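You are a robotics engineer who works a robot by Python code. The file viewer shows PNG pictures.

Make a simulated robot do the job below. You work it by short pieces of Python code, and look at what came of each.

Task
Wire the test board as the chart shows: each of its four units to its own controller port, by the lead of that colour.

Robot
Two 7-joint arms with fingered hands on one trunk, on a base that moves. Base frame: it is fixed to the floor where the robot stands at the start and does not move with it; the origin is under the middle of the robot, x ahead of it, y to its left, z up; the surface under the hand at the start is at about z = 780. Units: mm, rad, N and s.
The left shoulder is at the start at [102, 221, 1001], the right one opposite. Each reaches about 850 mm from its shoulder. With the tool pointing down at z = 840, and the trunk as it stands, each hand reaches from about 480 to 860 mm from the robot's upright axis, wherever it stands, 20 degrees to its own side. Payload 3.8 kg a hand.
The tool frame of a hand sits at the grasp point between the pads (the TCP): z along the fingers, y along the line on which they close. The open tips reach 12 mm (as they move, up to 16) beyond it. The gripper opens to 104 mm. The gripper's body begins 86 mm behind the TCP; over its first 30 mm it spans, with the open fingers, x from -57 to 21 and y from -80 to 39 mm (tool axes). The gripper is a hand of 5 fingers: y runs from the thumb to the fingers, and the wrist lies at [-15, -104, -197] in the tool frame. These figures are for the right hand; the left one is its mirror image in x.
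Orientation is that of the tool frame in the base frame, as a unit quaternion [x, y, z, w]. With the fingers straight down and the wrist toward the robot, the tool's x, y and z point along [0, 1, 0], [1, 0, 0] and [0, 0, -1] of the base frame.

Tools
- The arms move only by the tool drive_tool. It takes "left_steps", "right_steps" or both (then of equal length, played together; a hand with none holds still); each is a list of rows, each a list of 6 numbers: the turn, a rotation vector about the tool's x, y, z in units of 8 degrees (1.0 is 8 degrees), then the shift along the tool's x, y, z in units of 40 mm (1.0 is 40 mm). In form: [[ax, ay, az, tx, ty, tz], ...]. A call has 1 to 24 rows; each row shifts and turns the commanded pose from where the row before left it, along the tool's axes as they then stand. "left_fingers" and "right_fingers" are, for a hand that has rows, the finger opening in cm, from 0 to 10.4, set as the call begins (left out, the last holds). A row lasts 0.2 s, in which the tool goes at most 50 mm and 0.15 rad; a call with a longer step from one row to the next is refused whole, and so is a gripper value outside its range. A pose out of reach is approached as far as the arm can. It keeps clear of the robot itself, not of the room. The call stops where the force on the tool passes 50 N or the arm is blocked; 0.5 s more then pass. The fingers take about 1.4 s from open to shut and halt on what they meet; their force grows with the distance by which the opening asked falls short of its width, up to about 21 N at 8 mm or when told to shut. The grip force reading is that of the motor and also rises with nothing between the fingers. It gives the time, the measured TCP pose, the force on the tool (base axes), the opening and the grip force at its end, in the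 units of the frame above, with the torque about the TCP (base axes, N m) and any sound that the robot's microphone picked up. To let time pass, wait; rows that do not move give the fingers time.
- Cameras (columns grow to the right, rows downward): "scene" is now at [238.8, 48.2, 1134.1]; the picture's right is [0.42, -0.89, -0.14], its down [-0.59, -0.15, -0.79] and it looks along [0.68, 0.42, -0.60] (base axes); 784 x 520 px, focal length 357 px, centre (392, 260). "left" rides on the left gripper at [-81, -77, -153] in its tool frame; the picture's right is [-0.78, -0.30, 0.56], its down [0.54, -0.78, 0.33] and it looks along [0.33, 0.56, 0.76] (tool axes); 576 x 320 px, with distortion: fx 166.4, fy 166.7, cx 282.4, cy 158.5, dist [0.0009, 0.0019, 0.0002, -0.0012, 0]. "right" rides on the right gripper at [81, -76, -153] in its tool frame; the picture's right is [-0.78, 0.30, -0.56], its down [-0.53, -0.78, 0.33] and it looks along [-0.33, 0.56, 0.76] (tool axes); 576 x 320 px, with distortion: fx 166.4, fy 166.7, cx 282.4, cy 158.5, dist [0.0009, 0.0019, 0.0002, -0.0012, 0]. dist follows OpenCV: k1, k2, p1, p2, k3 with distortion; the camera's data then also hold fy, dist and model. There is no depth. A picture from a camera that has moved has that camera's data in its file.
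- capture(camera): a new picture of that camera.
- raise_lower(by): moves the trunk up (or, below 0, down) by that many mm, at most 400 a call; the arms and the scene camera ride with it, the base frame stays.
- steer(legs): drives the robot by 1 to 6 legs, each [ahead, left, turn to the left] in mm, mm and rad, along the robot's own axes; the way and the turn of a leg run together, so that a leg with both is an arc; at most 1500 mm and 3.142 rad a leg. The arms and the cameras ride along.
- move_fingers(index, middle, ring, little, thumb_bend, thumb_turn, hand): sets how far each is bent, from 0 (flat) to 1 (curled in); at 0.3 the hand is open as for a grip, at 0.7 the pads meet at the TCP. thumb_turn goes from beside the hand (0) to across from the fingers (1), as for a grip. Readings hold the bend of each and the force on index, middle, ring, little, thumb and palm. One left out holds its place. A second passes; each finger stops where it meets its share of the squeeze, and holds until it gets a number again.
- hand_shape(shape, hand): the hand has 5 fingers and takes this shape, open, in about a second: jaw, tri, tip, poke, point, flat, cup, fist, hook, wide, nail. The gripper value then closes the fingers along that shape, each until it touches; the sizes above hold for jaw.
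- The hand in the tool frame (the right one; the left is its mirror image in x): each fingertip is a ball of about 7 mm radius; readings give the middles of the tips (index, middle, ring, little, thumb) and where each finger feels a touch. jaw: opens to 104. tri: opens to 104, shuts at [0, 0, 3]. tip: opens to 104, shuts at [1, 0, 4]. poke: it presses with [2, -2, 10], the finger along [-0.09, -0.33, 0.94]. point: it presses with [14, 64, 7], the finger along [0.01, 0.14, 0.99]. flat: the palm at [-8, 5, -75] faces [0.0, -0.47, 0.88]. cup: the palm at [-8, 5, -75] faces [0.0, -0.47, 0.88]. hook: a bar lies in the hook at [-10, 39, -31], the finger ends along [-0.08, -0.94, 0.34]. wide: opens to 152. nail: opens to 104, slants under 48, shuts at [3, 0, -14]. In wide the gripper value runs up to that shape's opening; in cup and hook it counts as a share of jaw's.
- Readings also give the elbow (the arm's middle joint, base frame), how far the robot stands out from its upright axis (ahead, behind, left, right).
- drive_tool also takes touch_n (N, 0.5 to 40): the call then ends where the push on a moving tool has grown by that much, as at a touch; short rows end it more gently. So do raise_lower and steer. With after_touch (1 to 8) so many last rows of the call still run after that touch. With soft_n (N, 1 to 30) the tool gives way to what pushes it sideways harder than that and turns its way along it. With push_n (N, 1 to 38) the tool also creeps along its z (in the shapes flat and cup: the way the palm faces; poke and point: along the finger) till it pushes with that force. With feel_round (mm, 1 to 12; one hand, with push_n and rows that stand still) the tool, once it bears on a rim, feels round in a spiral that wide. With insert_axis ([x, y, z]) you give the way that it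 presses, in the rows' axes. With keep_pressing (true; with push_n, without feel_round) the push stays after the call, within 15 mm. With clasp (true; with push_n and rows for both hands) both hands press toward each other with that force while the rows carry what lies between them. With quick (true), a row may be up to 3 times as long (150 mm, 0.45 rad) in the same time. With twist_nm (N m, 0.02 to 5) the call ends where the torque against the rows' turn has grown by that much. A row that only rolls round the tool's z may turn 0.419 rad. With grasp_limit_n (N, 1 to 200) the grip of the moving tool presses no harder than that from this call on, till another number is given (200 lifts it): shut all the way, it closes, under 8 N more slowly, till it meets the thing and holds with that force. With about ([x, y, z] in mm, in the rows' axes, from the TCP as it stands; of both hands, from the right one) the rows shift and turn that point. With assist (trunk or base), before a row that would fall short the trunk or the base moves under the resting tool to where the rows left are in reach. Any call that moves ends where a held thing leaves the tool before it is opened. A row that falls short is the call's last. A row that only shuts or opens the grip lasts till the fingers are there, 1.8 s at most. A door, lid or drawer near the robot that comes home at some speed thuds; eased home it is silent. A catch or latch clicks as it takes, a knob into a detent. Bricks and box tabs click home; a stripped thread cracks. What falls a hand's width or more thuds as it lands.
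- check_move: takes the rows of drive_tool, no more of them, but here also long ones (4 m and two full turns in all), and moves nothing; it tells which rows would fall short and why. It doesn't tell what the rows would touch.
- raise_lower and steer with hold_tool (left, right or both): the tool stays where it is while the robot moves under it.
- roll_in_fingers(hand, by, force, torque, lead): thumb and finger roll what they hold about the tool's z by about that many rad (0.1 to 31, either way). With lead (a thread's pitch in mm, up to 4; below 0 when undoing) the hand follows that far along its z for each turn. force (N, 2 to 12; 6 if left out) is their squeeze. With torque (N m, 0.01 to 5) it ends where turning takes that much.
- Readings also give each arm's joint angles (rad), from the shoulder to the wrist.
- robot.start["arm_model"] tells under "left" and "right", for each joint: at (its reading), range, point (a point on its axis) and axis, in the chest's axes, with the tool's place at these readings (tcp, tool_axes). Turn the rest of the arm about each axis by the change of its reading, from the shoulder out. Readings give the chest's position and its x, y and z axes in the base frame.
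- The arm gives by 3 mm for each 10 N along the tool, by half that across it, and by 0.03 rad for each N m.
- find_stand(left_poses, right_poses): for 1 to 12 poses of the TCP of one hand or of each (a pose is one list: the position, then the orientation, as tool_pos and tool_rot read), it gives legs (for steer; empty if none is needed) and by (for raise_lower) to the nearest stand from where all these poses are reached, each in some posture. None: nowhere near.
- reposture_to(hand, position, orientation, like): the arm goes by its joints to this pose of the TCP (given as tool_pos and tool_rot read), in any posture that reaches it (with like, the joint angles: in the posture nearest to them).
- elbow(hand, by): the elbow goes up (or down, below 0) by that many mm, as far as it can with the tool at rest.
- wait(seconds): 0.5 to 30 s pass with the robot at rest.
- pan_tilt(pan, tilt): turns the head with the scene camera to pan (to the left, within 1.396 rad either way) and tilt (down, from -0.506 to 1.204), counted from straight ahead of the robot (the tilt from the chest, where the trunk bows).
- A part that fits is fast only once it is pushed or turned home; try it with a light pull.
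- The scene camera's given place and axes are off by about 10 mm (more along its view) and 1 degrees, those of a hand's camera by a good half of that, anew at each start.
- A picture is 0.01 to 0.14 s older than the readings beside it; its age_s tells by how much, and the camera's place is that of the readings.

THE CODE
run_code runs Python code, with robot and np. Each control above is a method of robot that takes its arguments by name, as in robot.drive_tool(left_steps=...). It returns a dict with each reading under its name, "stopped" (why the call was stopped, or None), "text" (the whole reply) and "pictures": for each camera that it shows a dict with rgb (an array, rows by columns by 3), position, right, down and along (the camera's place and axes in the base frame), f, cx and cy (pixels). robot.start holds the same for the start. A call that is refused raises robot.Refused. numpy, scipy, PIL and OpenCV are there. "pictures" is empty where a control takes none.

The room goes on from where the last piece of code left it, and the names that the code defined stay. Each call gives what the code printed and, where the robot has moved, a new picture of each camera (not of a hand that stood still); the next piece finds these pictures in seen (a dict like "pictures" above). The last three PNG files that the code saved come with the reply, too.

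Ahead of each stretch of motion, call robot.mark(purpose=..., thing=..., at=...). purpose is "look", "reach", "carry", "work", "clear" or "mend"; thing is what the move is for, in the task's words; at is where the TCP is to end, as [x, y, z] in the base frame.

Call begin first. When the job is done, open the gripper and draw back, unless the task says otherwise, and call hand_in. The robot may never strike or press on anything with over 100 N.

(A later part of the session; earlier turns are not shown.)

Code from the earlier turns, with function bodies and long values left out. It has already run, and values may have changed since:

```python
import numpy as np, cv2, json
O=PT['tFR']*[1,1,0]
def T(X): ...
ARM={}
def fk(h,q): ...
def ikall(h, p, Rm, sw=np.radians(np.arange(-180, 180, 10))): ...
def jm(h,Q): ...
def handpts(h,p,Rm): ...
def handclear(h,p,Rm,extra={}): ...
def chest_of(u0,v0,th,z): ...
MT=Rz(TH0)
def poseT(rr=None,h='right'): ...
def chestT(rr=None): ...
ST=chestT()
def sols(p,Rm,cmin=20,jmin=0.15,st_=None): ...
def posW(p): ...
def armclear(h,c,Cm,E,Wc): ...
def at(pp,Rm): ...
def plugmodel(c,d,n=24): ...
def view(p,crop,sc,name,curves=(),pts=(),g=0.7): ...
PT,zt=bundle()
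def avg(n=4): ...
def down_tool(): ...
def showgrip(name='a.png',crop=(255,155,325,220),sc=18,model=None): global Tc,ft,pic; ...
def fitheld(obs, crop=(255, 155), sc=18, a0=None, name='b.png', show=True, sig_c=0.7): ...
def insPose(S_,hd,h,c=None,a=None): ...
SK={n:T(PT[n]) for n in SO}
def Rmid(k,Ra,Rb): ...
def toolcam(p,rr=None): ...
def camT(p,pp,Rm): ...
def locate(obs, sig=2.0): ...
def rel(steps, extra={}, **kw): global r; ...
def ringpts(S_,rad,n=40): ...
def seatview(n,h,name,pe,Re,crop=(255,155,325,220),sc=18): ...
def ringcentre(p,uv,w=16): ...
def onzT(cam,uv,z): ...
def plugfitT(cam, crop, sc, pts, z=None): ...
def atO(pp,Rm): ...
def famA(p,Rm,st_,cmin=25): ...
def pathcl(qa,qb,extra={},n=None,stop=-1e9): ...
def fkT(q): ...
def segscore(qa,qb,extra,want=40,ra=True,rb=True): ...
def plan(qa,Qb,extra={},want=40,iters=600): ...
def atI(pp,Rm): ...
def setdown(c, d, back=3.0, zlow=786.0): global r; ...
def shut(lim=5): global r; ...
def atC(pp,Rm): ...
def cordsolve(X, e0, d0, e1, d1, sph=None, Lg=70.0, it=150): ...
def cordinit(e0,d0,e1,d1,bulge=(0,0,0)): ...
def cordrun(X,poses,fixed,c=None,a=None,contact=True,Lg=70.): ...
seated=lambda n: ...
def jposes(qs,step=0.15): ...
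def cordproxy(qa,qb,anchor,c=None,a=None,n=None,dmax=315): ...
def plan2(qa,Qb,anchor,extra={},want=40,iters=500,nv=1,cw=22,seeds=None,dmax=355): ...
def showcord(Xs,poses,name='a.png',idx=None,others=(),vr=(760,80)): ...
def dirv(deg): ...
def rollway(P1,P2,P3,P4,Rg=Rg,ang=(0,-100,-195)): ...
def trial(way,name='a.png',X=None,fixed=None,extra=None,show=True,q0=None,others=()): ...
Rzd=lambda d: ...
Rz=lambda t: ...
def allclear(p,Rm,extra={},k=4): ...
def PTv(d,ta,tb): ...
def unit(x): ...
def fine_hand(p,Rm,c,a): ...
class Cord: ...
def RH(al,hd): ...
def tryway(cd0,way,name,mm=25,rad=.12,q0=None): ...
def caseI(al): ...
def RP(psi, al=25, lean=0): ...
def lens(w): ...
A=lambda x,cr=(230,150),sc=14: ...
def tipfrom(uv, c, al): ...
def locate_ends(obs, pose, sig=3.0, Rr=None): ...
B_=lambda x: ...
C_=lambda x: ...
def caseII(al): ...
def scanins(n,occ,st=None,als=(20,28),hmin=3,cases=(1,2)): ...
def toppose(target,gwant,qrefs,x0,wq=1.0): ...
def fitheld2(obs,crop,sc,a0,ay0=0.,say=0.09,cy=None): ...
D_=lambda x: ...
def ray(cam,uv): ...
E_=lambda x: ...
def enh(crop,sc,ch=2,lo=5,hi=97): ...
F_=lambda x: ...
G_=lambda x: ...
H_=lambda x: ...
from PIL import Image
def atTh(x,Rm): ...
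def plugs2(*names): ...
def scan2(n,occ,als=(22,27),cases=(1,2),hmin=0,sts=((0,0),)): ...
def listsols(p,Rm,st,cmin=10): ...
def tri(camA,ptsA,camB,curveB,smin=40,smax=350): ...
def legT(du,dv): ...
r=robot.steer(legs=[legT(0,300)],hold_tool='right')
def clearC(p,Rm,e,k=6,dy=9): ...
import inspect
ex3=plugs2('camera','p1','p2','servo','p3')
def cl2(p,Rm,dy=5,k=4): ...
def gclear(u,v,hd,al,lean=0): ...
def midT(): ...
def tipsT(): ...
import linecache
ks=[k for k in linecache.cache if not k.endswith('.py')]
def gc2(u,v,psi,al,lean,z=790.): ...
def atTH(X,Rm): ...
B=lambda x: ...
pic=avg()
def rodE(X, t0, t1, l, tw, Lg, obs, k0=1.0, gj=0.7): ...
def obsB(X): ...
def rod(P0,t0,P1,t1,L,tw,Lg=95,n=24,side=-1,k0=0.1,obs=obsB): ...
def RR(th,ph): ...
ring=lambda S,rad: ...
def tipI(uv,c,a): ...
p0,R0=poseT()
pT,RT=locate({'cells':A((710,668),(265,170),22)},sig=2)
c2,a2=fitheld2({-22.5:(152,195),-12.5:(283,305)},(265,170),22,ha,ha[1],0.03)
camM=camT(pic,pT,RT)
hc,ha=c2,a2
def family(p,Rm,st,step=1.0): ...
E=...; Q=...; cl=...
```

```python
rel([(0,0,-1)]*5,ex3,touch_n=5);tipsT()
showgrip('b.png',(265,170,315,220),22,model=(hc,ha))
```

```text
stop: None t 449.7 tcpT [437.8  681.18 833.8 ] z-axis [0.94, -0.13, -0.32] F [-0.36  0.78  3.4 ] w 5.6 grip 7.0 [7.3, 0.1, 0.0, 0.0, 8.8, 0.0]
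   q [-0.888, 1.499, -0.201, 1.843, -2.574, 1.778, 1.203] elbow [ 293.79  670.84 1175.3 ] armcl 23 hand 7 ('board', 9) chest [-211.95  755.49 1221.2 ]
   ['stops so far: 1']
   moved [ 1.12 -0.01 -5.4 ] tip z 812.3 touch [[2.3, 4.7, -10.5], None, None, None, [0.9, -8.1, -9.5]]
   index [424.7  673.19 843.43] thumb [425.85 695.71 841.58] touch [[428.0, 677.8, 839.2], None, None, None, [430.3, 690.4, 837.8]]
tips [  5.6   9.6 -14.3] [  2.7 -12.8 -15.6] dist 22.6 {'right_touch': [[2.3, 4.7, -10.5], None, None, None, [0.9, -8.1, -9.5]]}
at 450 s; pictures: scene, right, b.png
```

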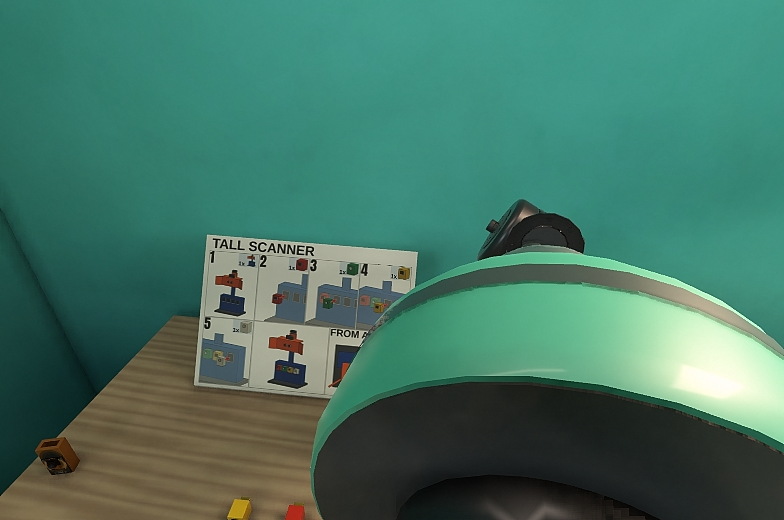

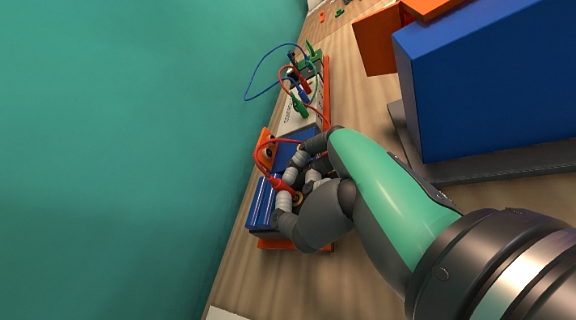

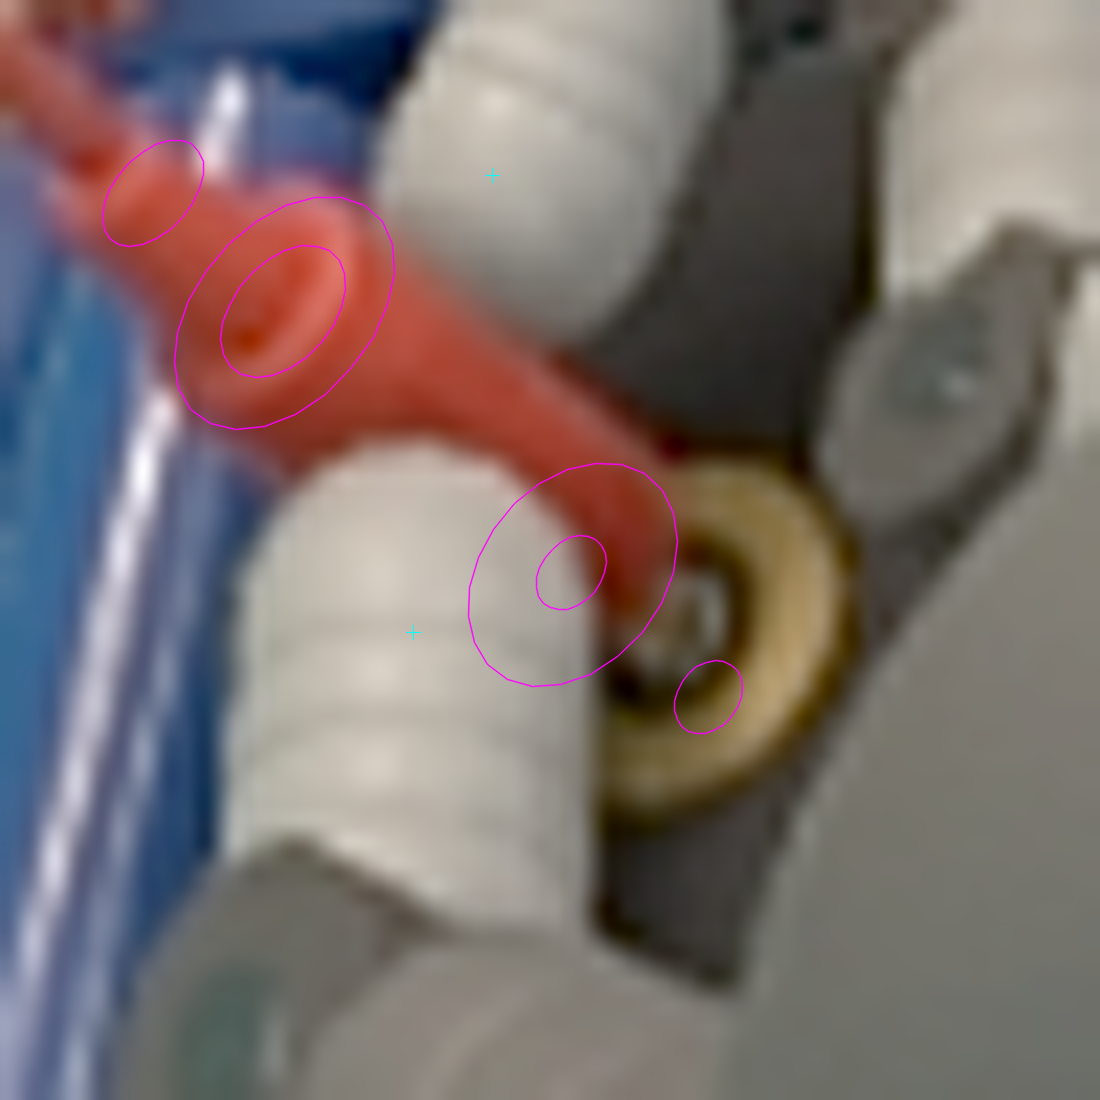

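```python
rel([(0,0,0.5),(0,0,0),(0,0,0),(0.5,0,4),(0.5,0,5),(0.3,0,5),(0,0,2)],ex3,right_fingers=2.0);tipsT()
pic=avg(4);cam=camT(pic,*poseT());p,Rm=poseT();ft=np.array(r['right_fingertips']);Tc=toolcam(pic)
view(cam,(260,160,320,225),17,'a.png',[ring(SK['cells'],9.5),ring(SK['cells']+[0,0,33.5],6)],pts=[p+Rm@ft[0],p+Rm@ft[4]],g=0.5)
```

```text
stop: None t 452.4 tcpT [440.05 682.27 850.3 ] z-axis [0.94, -0.13, -0.32] F [-0.08  0.63 -0.4 ] w 20.0 grip 0.1 [0.0, 0.0, 0.0, 0.1, 0.0, 0.0]
   q [-0.932, 1.676, -0.255, 1.883, -2.416, 1.693, 1.318] elbow [ 302.98  706.13 1210.6 ] armcl 65 hand 15 ('board', 7) chest [-212.36  754.96 1222.9 ]
   ['stops so far: 1']
   moved [ 2.25  1.09 16.5 ] tip z 828.8 touch None
   index [425.3  667.01 857.11] thumb [430.22 701.85 858.16] touch []
at 452 s; pictures: scene, right, a.png
```

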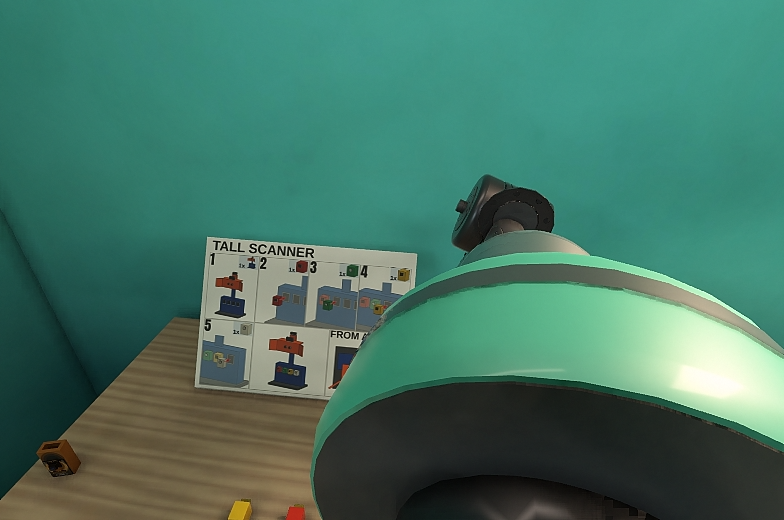

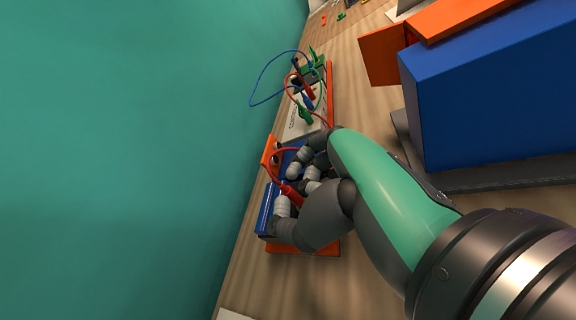

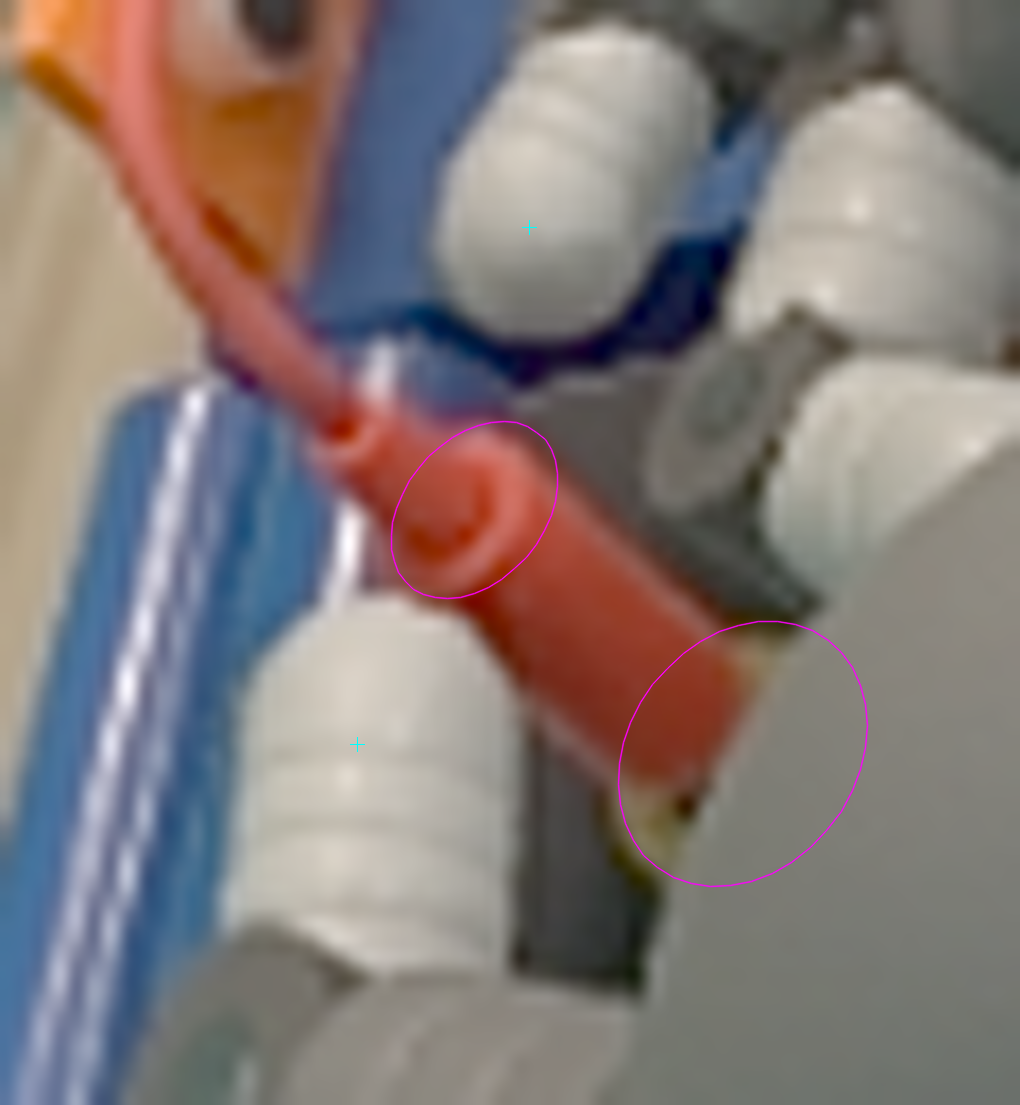

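```python
rel([(1.0,0.3,2.0),(0,0,0),(0,0,0),(0,0,0),(0,0,0)],ex3,right_fingers=0,grasp_limit_n=7);tipsT()
pic=avg(4);cam=camT(pic,*poseT());p,Rm=poseT();ft=np.array(r['right_fingertips']);Tc=toolcam(pic)
view(cam,(260,160,320,225),17,'a.png',[ring(SK['cells'],9.5),ring(SK['cells']+[0,0,33.5],6)],pts=[p+Rm@ft[0],p+Rm@ft[4]],g=0.5)
```

```text
stop: None t 453.9 tcpT [440.05 682.27 851.7 ] z-axis [0.94, -0.13, -0.32] F [ 0.22 -1.47  1.9 ] w 1.2 grip 6.1 [6.6, 0.0, 0.1, 0.0, 5.8, 0.0]
   q [-0.923, 1.696, -0.272, 1.885, -2.398, 1.682, 1.325] elbow [ 304.93  709.32 1215.7 ] armcl 70 hand 15 ('board', 7) chest [-212.38  754.86 1223.  ]
   ['stops so far: 1']
   moved [0.  0.  1.4] tip z 830.2 touch [[0.9, -0.2, -10.2], None, None, None, [1.9, -6.1, -12.6]]
   index [427.86 679.12 860.11] thumb [427.85 695.42 859.02] touch [[430.8, 683.7, 855.8], None, None, None, [429.7, 689.8, 857.6]]
at 454 s; pictures: scene, right, a.png
```

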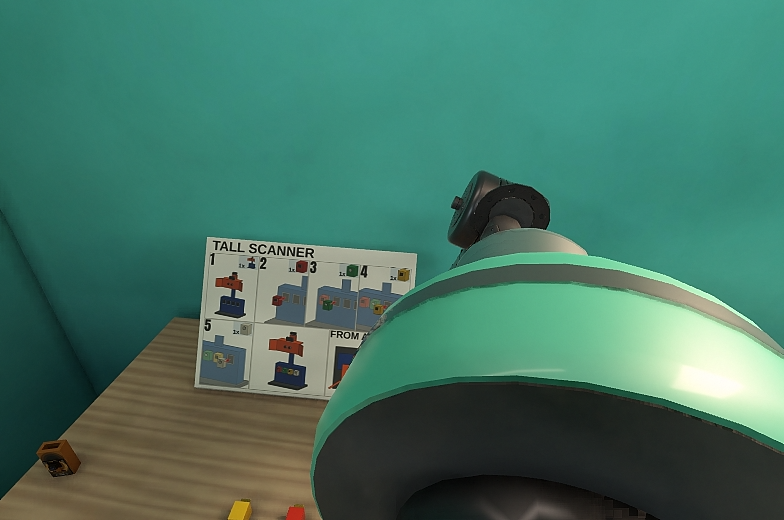

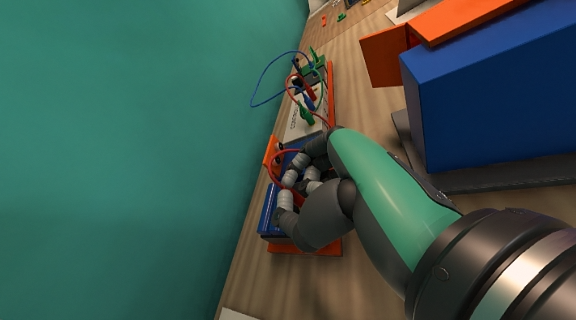

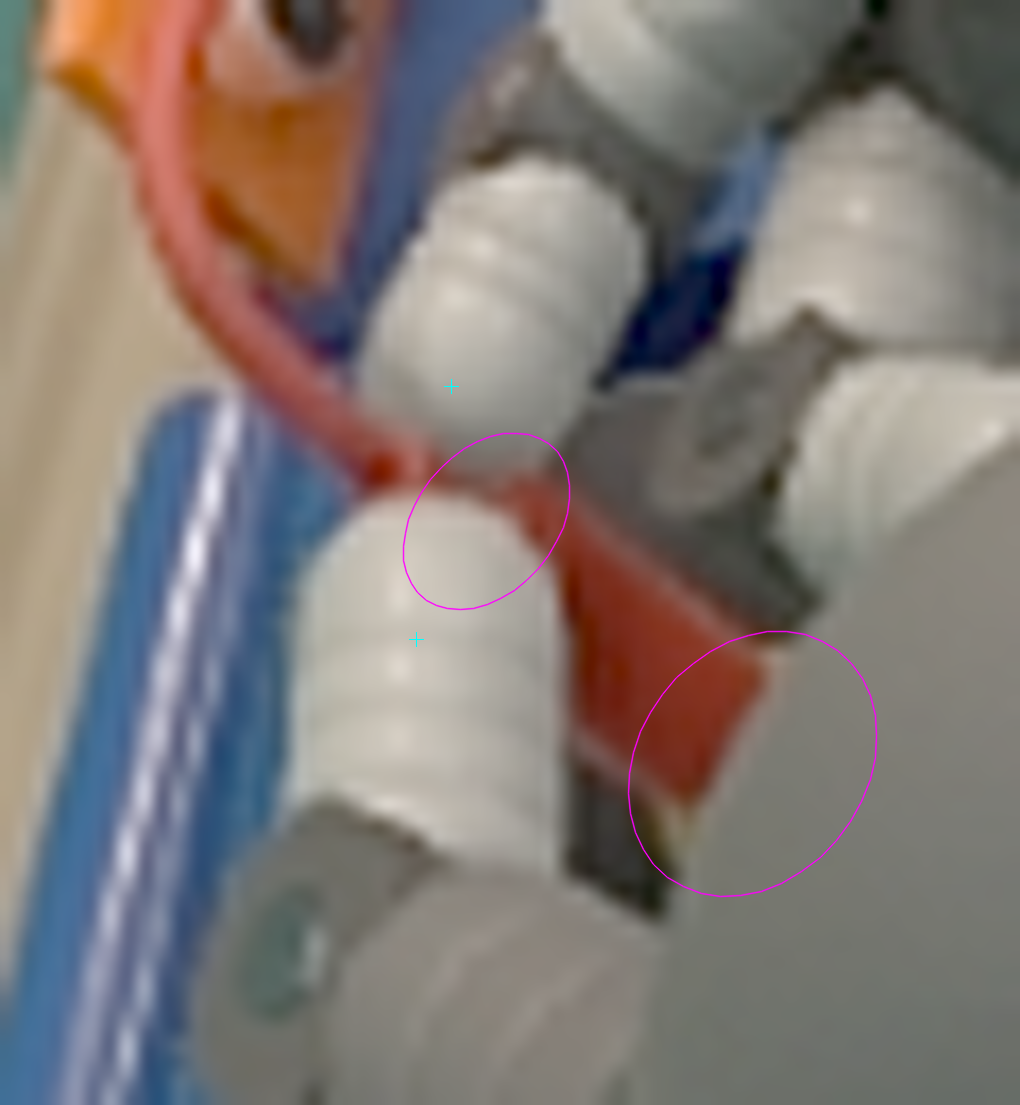

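```python
rel([(0.4,-0.9,0)]*2+[(0,0,-2)]*4+[(0,0,-1.5)]*6,ex3,right_fingers=0,grasp_limit_n=18,touch_n=20);tipsT()
pic=avg(4);cam=camT(pic,*poseT());p,Rm=poseT();ft=np.array(r['right_fingertips']);Tc=toolcam(pic)
view(cam,(260,160,320,225),17,'a.png',[ring(SK['cells'],9.5),ring(SK['cells']+[0,0,25],6)],pts=[p+Rm@ft[0],p+Rm@ft[4]],g=0.5)
```

```text
stop: stopped in row 12 (right hand): the force on the tool changed by as much as was asked; the commanded pose now lies on the row's line, as far along as the tool got t 456.9 tcpT [440.52 682.07 843.9 ] z-axis [0.94, -0.13, -0.3] F [-0.14  0.33  5.5 ] w 0.3 grip 18.0 [19.6, 0.0, 0.0, 0.1, 20.9, 0.0]
   q [-0.878, 1.58, -0.257, 1.855, -2.503, 1.749, 1.255] elbow [ 299.85  687.89 1194.5 ] armcl 42 hand 11 ('board', 7) chest [-212.99  755.89 1221.3 ]
   ['heard: snap', 'stops so far: 1', "stopped in row 12 (right hand): the force on the tool changed by as much as was asked; the commanded pose now lies on the row's line, as far along as the tool got"]
   moved [ 0.47 -0.19 -7.8 ] tip z 822.2 touch [[3.2, 0.5, -11.9], None, None, None, [2.9, -4.8, -12.9]]
   index [428.22 678.97 852.16] thumb [428.09 694.26 851.69] touch [[430.2, 683.0, 850.5], None, None, None, [429.9, 688.4, 850.7]]
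at 457 s; pictures: scene, right, a.png
```

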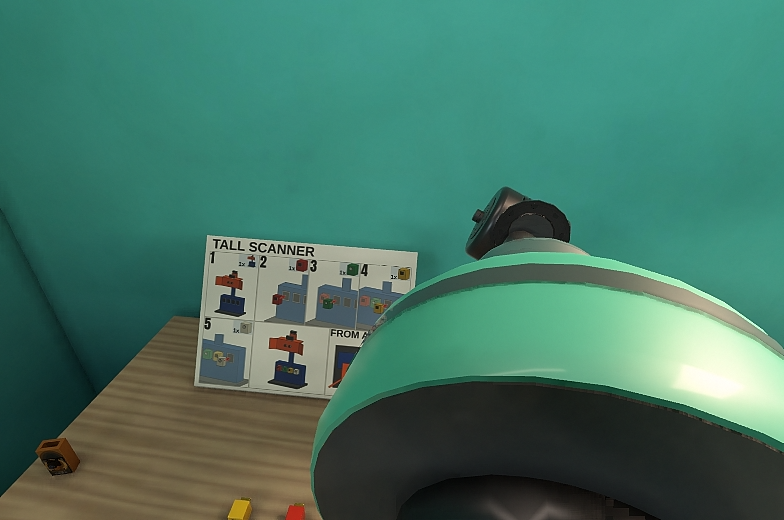

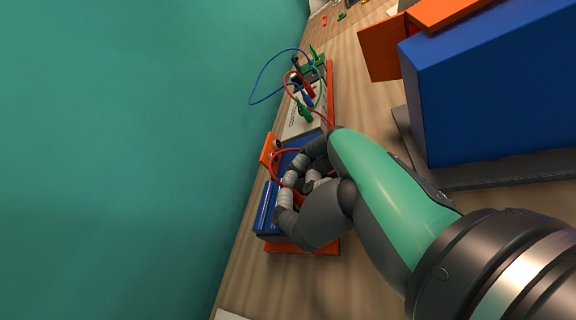

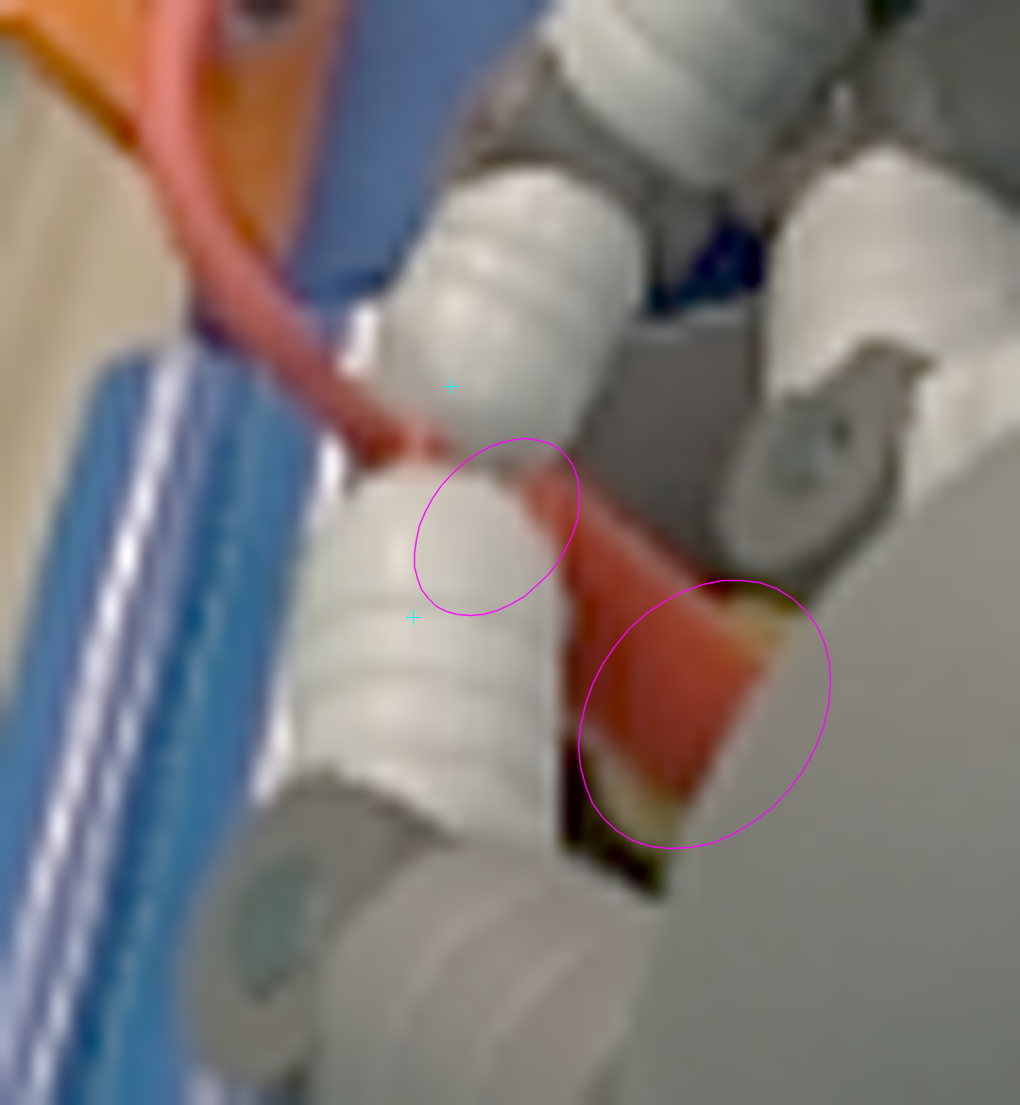

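```python
rel([(0,0,1.5)]*4,ex3,touch_n=9.5);tipsT()
pic=avg(4);cam=camT(pic,*poseT());p,Rm=poseT();ft=np.array(r['right_fingertips']);Tc=toolcam(pic)
view(cam,(260,160,320,225),17,'a.png',[ring(SK['cells'],9.5),ring(SK['cells']+[0,0,25],6)],pts=[p+Rm@ft[0],p+Rm@ft[4]],g=0.5)
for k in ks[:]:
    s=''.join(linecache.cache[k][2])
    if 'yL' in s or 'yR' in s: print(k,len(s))
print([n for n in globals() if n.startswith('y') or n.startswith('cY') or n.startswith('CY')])
```

```text
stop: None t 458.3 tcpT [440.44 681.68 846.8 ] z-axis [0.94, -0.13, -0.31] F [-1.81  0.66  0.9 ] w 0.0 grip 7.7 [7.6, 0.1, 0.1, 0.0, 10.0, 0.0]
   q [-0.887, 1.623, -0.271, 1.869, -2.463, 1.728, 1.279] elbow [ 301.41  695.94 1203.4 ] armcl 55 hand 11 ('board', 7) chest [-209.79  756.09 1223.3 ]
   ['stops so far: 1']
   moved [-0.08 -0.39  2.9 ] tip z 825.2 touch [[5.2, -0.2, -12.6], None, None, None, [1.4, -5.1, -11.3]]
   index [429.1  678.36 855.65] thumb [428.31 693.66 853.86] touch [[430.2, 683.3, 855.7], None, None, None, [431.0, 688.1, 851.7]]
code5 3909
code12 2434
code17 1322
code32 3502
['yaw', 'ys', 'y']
at 458 s; pictures: scene, a.png
```

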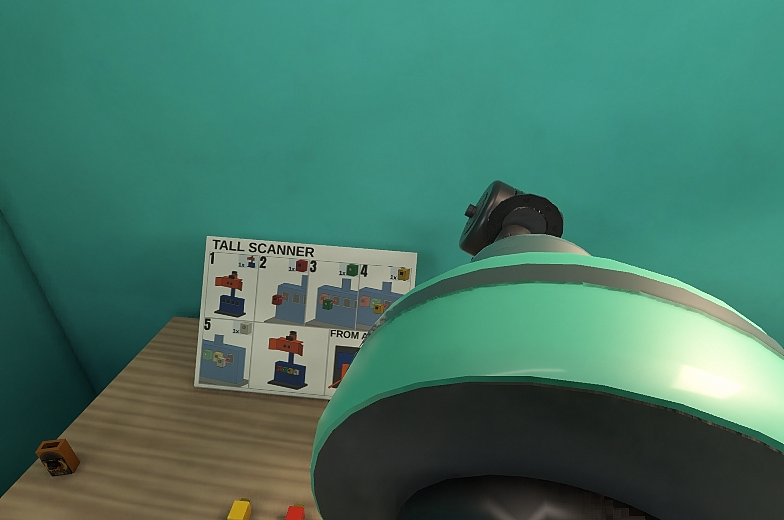

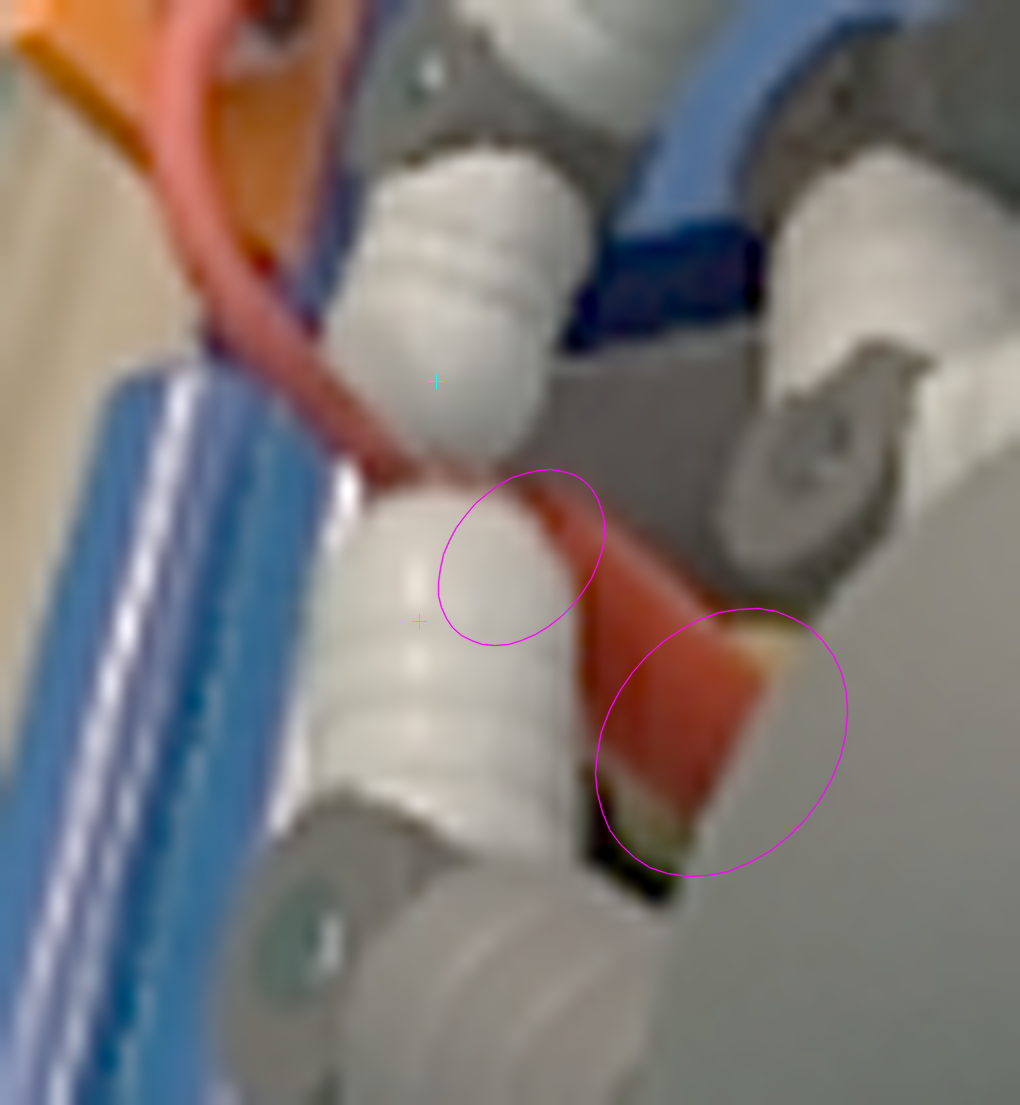

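```python
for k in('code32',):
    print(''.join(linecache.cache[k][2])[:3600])
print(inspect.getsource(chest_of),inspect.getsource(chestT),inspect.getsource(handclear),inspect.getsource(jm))
print(MT,O if np.ndim(O)==1 else '')
occ=('camera','p1','p2','servo','p3','cells')
scan2('sonar',occ,als=(20,26),hmin=2)
```

```text
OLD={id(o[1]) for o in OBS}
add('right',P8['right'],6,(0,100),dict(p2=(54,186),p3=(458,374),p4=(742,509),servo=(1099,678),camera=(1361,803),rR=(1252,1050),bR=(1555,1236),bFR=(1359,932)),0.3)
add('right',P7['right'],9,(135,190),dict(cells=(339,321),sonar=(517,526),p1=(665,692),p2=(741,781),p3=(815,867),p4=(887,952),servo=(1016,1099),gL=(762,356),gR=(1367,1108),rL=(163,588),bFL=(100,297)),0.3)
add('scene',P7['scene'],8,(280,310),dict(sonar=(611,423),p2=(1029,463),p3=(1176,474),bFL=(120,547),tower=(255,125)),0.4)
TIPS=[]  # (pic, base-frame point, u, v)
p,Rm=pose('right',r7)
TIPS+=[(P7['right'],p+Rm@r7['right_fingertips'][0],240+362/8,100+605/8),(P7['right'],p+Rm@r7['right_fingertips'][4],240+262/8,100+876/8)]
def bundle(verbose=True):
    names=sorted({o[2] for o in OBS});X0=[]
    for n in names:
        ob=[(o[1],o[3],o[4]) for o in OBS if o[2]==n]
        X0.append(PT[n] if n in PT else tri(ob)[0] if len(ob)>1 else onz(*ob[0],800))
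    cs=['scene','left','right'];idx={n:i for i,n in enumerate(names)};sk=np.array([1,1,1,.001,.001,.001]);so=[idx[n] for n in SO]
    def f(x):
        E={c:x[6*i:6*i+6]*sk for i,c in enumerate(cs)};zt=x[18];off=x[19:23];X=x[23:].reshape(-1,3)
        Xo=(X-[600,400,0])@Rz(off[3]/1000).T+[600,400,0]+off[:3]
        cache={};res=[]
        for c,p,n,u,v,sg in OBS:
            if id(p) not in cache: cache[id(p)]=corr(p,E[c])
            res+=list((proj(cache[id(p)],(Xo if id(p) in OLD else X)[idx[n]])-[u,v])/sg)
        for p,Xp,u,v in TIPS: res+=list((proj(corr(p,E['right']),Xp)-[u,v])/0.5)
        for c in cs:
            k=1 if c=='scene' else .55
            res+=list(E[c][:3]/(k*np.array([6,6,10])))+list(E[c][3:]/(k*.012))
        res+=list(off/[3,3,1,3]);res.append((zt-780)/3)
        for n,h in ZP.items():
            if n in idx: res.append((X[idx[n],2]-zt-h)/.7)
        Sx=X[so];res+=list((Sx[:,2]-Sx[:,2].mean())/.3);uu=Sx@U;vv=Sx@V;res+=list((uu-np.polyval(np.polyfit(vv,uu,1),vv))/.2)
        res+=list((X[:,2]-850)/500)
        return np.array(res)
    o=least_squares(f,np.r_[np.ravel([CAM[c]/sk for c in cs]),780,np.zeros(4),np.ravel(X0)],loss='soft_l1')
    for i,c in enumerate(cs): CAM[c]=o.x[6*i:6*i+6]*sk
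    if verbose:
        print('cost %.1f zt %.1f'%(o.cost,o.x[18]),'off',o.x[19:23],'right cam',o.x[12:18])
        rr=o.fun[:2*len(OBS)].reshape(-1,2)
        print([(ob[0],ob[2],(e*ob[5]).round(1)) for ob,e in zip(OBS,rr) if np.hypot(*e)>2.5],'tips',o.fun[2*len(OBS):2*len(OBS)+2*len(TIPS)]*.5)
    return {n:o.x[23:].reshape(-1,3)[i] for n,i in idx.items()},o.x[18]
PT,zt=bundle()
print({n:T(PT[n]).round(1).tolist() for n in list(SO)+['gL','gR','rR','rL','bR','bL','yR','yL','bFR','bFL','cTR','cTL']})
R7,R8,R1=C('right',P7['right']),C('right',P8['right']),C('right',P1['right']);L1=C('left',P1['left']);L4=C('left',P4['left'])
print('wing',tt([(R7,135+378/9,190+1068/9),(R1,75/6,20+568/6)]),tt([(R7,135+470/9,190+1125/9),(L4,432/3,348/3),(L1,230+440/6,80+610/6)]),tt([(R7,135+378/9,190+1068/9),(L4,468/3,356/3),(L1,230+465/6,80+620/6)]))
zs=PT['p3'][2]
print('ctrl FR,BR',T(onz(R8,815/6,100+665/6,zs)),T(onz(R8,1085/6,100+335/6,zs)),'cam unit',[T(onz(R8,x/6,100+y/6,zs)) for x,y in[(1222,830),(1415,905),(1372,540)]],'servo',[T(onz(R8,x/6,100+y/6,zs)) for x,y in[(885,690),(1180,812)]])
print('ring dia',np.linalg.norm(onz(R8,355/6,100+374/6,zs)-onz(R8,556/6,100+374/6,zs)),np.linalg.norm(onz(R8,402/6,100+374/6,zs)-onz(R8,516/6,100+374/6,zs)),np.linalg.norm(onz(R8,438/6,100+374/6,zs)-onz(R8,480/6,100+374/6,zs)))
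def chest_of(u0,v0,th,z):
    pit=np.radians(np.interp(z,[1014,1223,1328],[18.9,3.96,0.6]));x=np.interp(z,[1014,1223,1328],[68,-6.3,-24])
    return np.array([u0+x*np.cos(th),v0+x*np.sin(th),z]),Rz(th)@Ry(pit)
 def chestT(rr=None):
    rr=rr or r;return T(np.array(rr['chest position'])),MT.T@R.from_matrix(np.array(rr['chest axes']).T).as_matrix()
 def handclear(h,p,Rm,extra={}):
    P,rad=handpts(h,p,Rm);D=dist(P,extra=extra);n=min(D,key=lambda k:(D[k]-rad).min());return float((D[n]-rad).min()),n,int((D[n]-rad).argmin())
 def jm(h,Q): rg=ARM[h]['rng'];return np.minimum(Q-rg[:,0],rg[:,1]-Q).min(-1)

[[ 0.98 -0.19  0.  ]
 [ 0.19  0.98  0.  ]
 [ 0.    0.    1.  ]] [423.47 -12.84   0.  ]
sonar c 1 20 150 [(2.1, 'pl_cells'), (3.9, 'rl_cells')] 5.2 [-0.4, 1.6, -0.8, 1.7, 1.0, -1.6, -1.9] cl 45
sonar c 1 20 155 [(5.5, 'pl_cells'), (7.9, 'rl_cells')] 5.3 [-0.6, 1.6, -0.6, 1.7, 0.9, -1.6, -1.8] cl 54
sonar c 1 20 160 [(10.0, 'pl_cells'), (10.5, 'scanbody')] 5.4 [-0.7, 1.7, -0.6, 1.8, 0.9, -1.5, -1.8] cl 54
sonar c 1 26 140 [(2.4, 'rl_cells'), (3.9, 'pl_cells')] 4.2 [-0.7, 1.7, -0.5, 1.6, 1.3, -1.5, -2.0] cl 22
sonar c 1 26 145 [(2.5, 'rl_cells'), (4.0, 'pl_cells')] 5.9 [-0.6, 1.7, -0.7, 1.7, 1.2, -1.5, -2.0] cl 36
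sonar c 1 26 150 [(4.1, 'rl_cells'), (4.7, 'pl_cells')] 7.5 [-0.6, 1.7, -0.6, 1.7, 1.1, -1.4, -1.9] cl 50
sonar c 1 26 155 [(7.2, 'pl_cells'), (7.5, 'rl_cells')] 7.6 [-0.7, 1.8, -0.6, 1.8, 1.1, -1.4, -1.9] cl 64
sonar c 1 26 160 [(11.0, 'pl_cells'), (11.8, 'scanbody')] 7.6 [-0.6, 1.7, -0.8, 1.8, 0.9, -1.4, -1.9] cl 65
at 458 s; pictures: none, as the robot has not moved
```

```python
x=r['robot x, y, heading'];b0=T(np.array([x[0],x[1],0]));th0=x[2]-np.arctan2(MT[1,0],MT[0,0]);print('base',b0,np.degrees(th0),ST[0])
print({n:T(PT[n]).round(1).tolist() for n in('yR','yL')})
def selfcl(q):
    pp,Rr_,pts,_=fk('right',q);P,rad=handpts('right',pp,Rr_);t=np.linspace(0,1,6)[:,None]
    P=np.vstack([P,pts[3]+(pts[5]-pts[3])*t]);rad=np.r_[rad,[60,50,40,36,38,48]]
    lo=np.array([-160,-125,-700]);hi=np.array([150,125,120]);return float((np.linalg.norm(np.maximum(0,np.maximum(lo-P,P-hi)),axis=-1)-rad).min())
def fam(p,Rm,st,n=2):
    c,Cm=chest_of(*st);Q,cl,E=sols(p,Rm,15,0.1,(c,Cm));out=[]
    if not len(Q): return out
    sf=np.array([selfcl(q) for q in Q]);mg=jm('right',Q)
    for f6 in(1,-1):
        m=np.where((Q[:,5]*f6>0)&(sf>20))[0]
        if len(m):
            sc=np.minimum(cl[m],70)/70+np.minimum(mg[m],.5)/.5+np.minimum(sf[m],80)/80;i=m[sc.argmax()];out.append((Q[i],cl[i],sf[i],E[i]))
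    return out
Ry_=RP(90,-26,3);pY=at([30,58,790],Ry_)
print(allclear(*pY,{},5))
for st in((-211,400,90,1225),(-211,500,90,1225),(-300,350,90,1225),(-350,200,90,1225),(-350,50,90,1225),(-300,-100,90,1225),(-400,200,45,1225),(-450,300,0,1225),(-400,100,60,1225)):
    s=(st[0],st[1],np.radians(st[2]),st[3]);print(st)
    for q_,c_,s_,e_ in fam(*pY,s): print('    ',q_.round(2).tolist(),'cl %.0f self %.0f'%(c_,s_),e_.round(0))
```

```text
base [-202.85  766.15    0.  ] 76.21569622283604 [-209.79  756.09 1223.3 ]
{'yR': [29.9, 53.7, 789.8], 'yL': [26.0, 465.2, 789.9]}
[(0.6, 'table', 3), (13.4, 'chart', 1), (22.6, 'cbase', 1), (105.3, 'table2', 1), (114.7, 'rib1', 2)]
(-211, 400, 90, 1225)
(-211, 500, 90, 1225)
(-300, 350, 90, 1225)
     [1.78, 2.18, 2.31, 2.05, 2.66, 1.55, -0.1] cl 79 self 54 [ 149.  204. 1176.]
(-350, 200, 90, 1225)
(-350, 50, 90, 1225)
(-300, -100, 90, 1225)
     [1.39, 1.08, -2.33, 2.23, -2.1, 1.72, -0.31] cl 61 self 86 [ 169.   79. 1164.]
     [1.48, 1.04, -2.43, 2.23, 1.08, -1.67, 2.86] cl 72 self 86 [ 163.   93. 1174.]
(-400, 200, 45, 1225)
     [-0.78, 0.43, 0.08, 2.31, 2.66, 1.45, -2.16] cl 143 self 113 [-260. -146. 1025.]
     [1.12, 1.44, -2.16, 2.31, 0.17, -1.63, 2.04] cl 143 self 113 [  15. -102. 1176.]
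(-450, 300, 0, 1225)
     [1.65, 0.63, -2.43, 1.81, -2.71, 1.16, -1.45] cl 143 self 199 [-170.  -78. 1202.]
     [1.35, 0.81, -2.03, 1.81, 0.29, -1.26, 1.43] cl 143 self 198 [-210. -114. 1146.]
(-400, 100, 60, 1225)
     [-0.73, 0.37, 0.03, 2.31, 2.62, 1.66, -2.02] cl 143 self 100 [-187. -185. 1011.]
     [1.08, 1.38, -2.1, 2.31, 0.39, -1.74, 2.25] cl 143 self 100 [  82.  -70. 1166.]
at 458 s; pictures: none, as the robot has not moved
```

```python
print(robot.start.get('stands out'),robot.start.get('right_joint angles'))
Ry_=RP(90,-26,3);pY=at([30,56,790],Ry_)
def fam2(p,Rm,st):
    c,Cm=chest_of(*st);Q,cl,E=sols(p,Rm,15,0.1,(c,Cm));out=[]
    if not len(Q): return out
    sf=np.array([selfcl(q) for q in Q]);mg=jm('right',Q)
    for f6 in(1,-1):
      for f2 in(1,-1):
        m=np.where((Q[:,5]*f6>0)&(sf>20)&((Q[:,1]-np.pi/2)*f2>0))[0]
        if len(m):
            sc=np.minimum(cl[m],70)/70+np.minimum(mg[m],.5)/.5+np.minimum(sf[m],80)/80;i=m[sc.argmax()];out.append((Q[i],cl[i],sf[i],E[i],len(m)))
    return out
for st in((-450,330,76,1225),(-510,310,76,1225),(-450,330,76,1330),(-450,200,76,1225),(-450,300,45,1225),(-420,300,20,1225),(-420,420,76,1330)):
    s=(st[0],st[1],np.radians(st[2]),st[3]);print(st)
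    for q_,c_,s_,e_,n_ in fam2(*pY,s): print('    ',q_.round(2).tolist(),'cl %.0f self %.0f'%(c_,s_),e_.round(0),n_)
l=robot.capture(camera='left')['pictures']['left'];Image.fromarray(l['rgb']).resize((1152,640),Image.LANCZOS).save('a.png');print(T(np.array(l['position'])),MT.T@l['along'])
Image.fromarray(robot.start['pictures']['scene']['rgb']).resize((1568,1040),Image.LANCZOS).save('b.png')
```

```text
[671.0, 323.0, 572.0, 308.0] [2.332, 0.127, -1.185, 1.166, -1.916, 1.805, -2.185]
(-450, 330, 76, 1225)
(-510, 310, 76, 1225)
     [0.58, 1.9, -2.32, 2.04, -0.14, -1.01, 2.75] cl 143 self 288 [ -26.  168. 1277.] 4
     [0.65, 0.04, 2.37, 2.04, 0.15, -1.0, -1.47] cl 143 self 76 [-223.  418.  967.] 9
(-450, 330, 76, 1330)
     [2.14, 1.81, 2.34, 1.78, -0.12, -1.16, 2.79] cl 143 self 234 [  23.  162. 1265.] 3
     [-0.79, 1.37, -1.05, 1.78, -0.09, -1.16, 2.85] cl 143 self 234 [  29.  175. 1261.] 3
(-450, 200, 76, 1225)
     [-0.22, 1.79, -1.38, 2.3, 0.15, -1.31, 2.74] cl 143 self 203 [  59.  122. 1253.] 8
     [2.64, 1.34, 2.01, 2.3, 0.17, -1.3, 2.8] cl 143 self 203 [  62.  141. 1251.] 3
(-450, 300, 45, 1225)
     [-0.79, 1.96, -0.53, 2.22, 0.15, -1.23, 2.37] cl 143 self 214 [ -12.   35. 1266.] 14
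     [-0.86, 0.24, 0.48, 2.22, -0.27, -1.1, 0.69] cl 143 self 118 [-360.  -39. 1033.] 17
(-420, 300, 20, 1225)
     [-0.41, 0.16, 0.13, 2.13, 2.71, 1.13, -2.84] cl 143 self 86 [-396.   20.  953.] 5
     [1.23, 1.3, -2.08, 2.13, 0.12, -1.37, 1.64] cl 143 self 158 [-137. -125. 1169.] 29
(-420, 420, 76, 1330)
     [1.92, 2.02, 2.46, 1.62, -0.37, -1.1, 2.88] cl 143 self 228 [  16.  197. 1261.] 1
     [0.11, 1.15, -2.39, 1.62, -0.06, -1.2, -2.9] cl 143 self 228 [  47.  312. 1190.] 1
[-465.46 1144.44 1496.6 ] [ 0.09 -0.06 -0.99]
at 458 s; pictures: a.png, b.png
```

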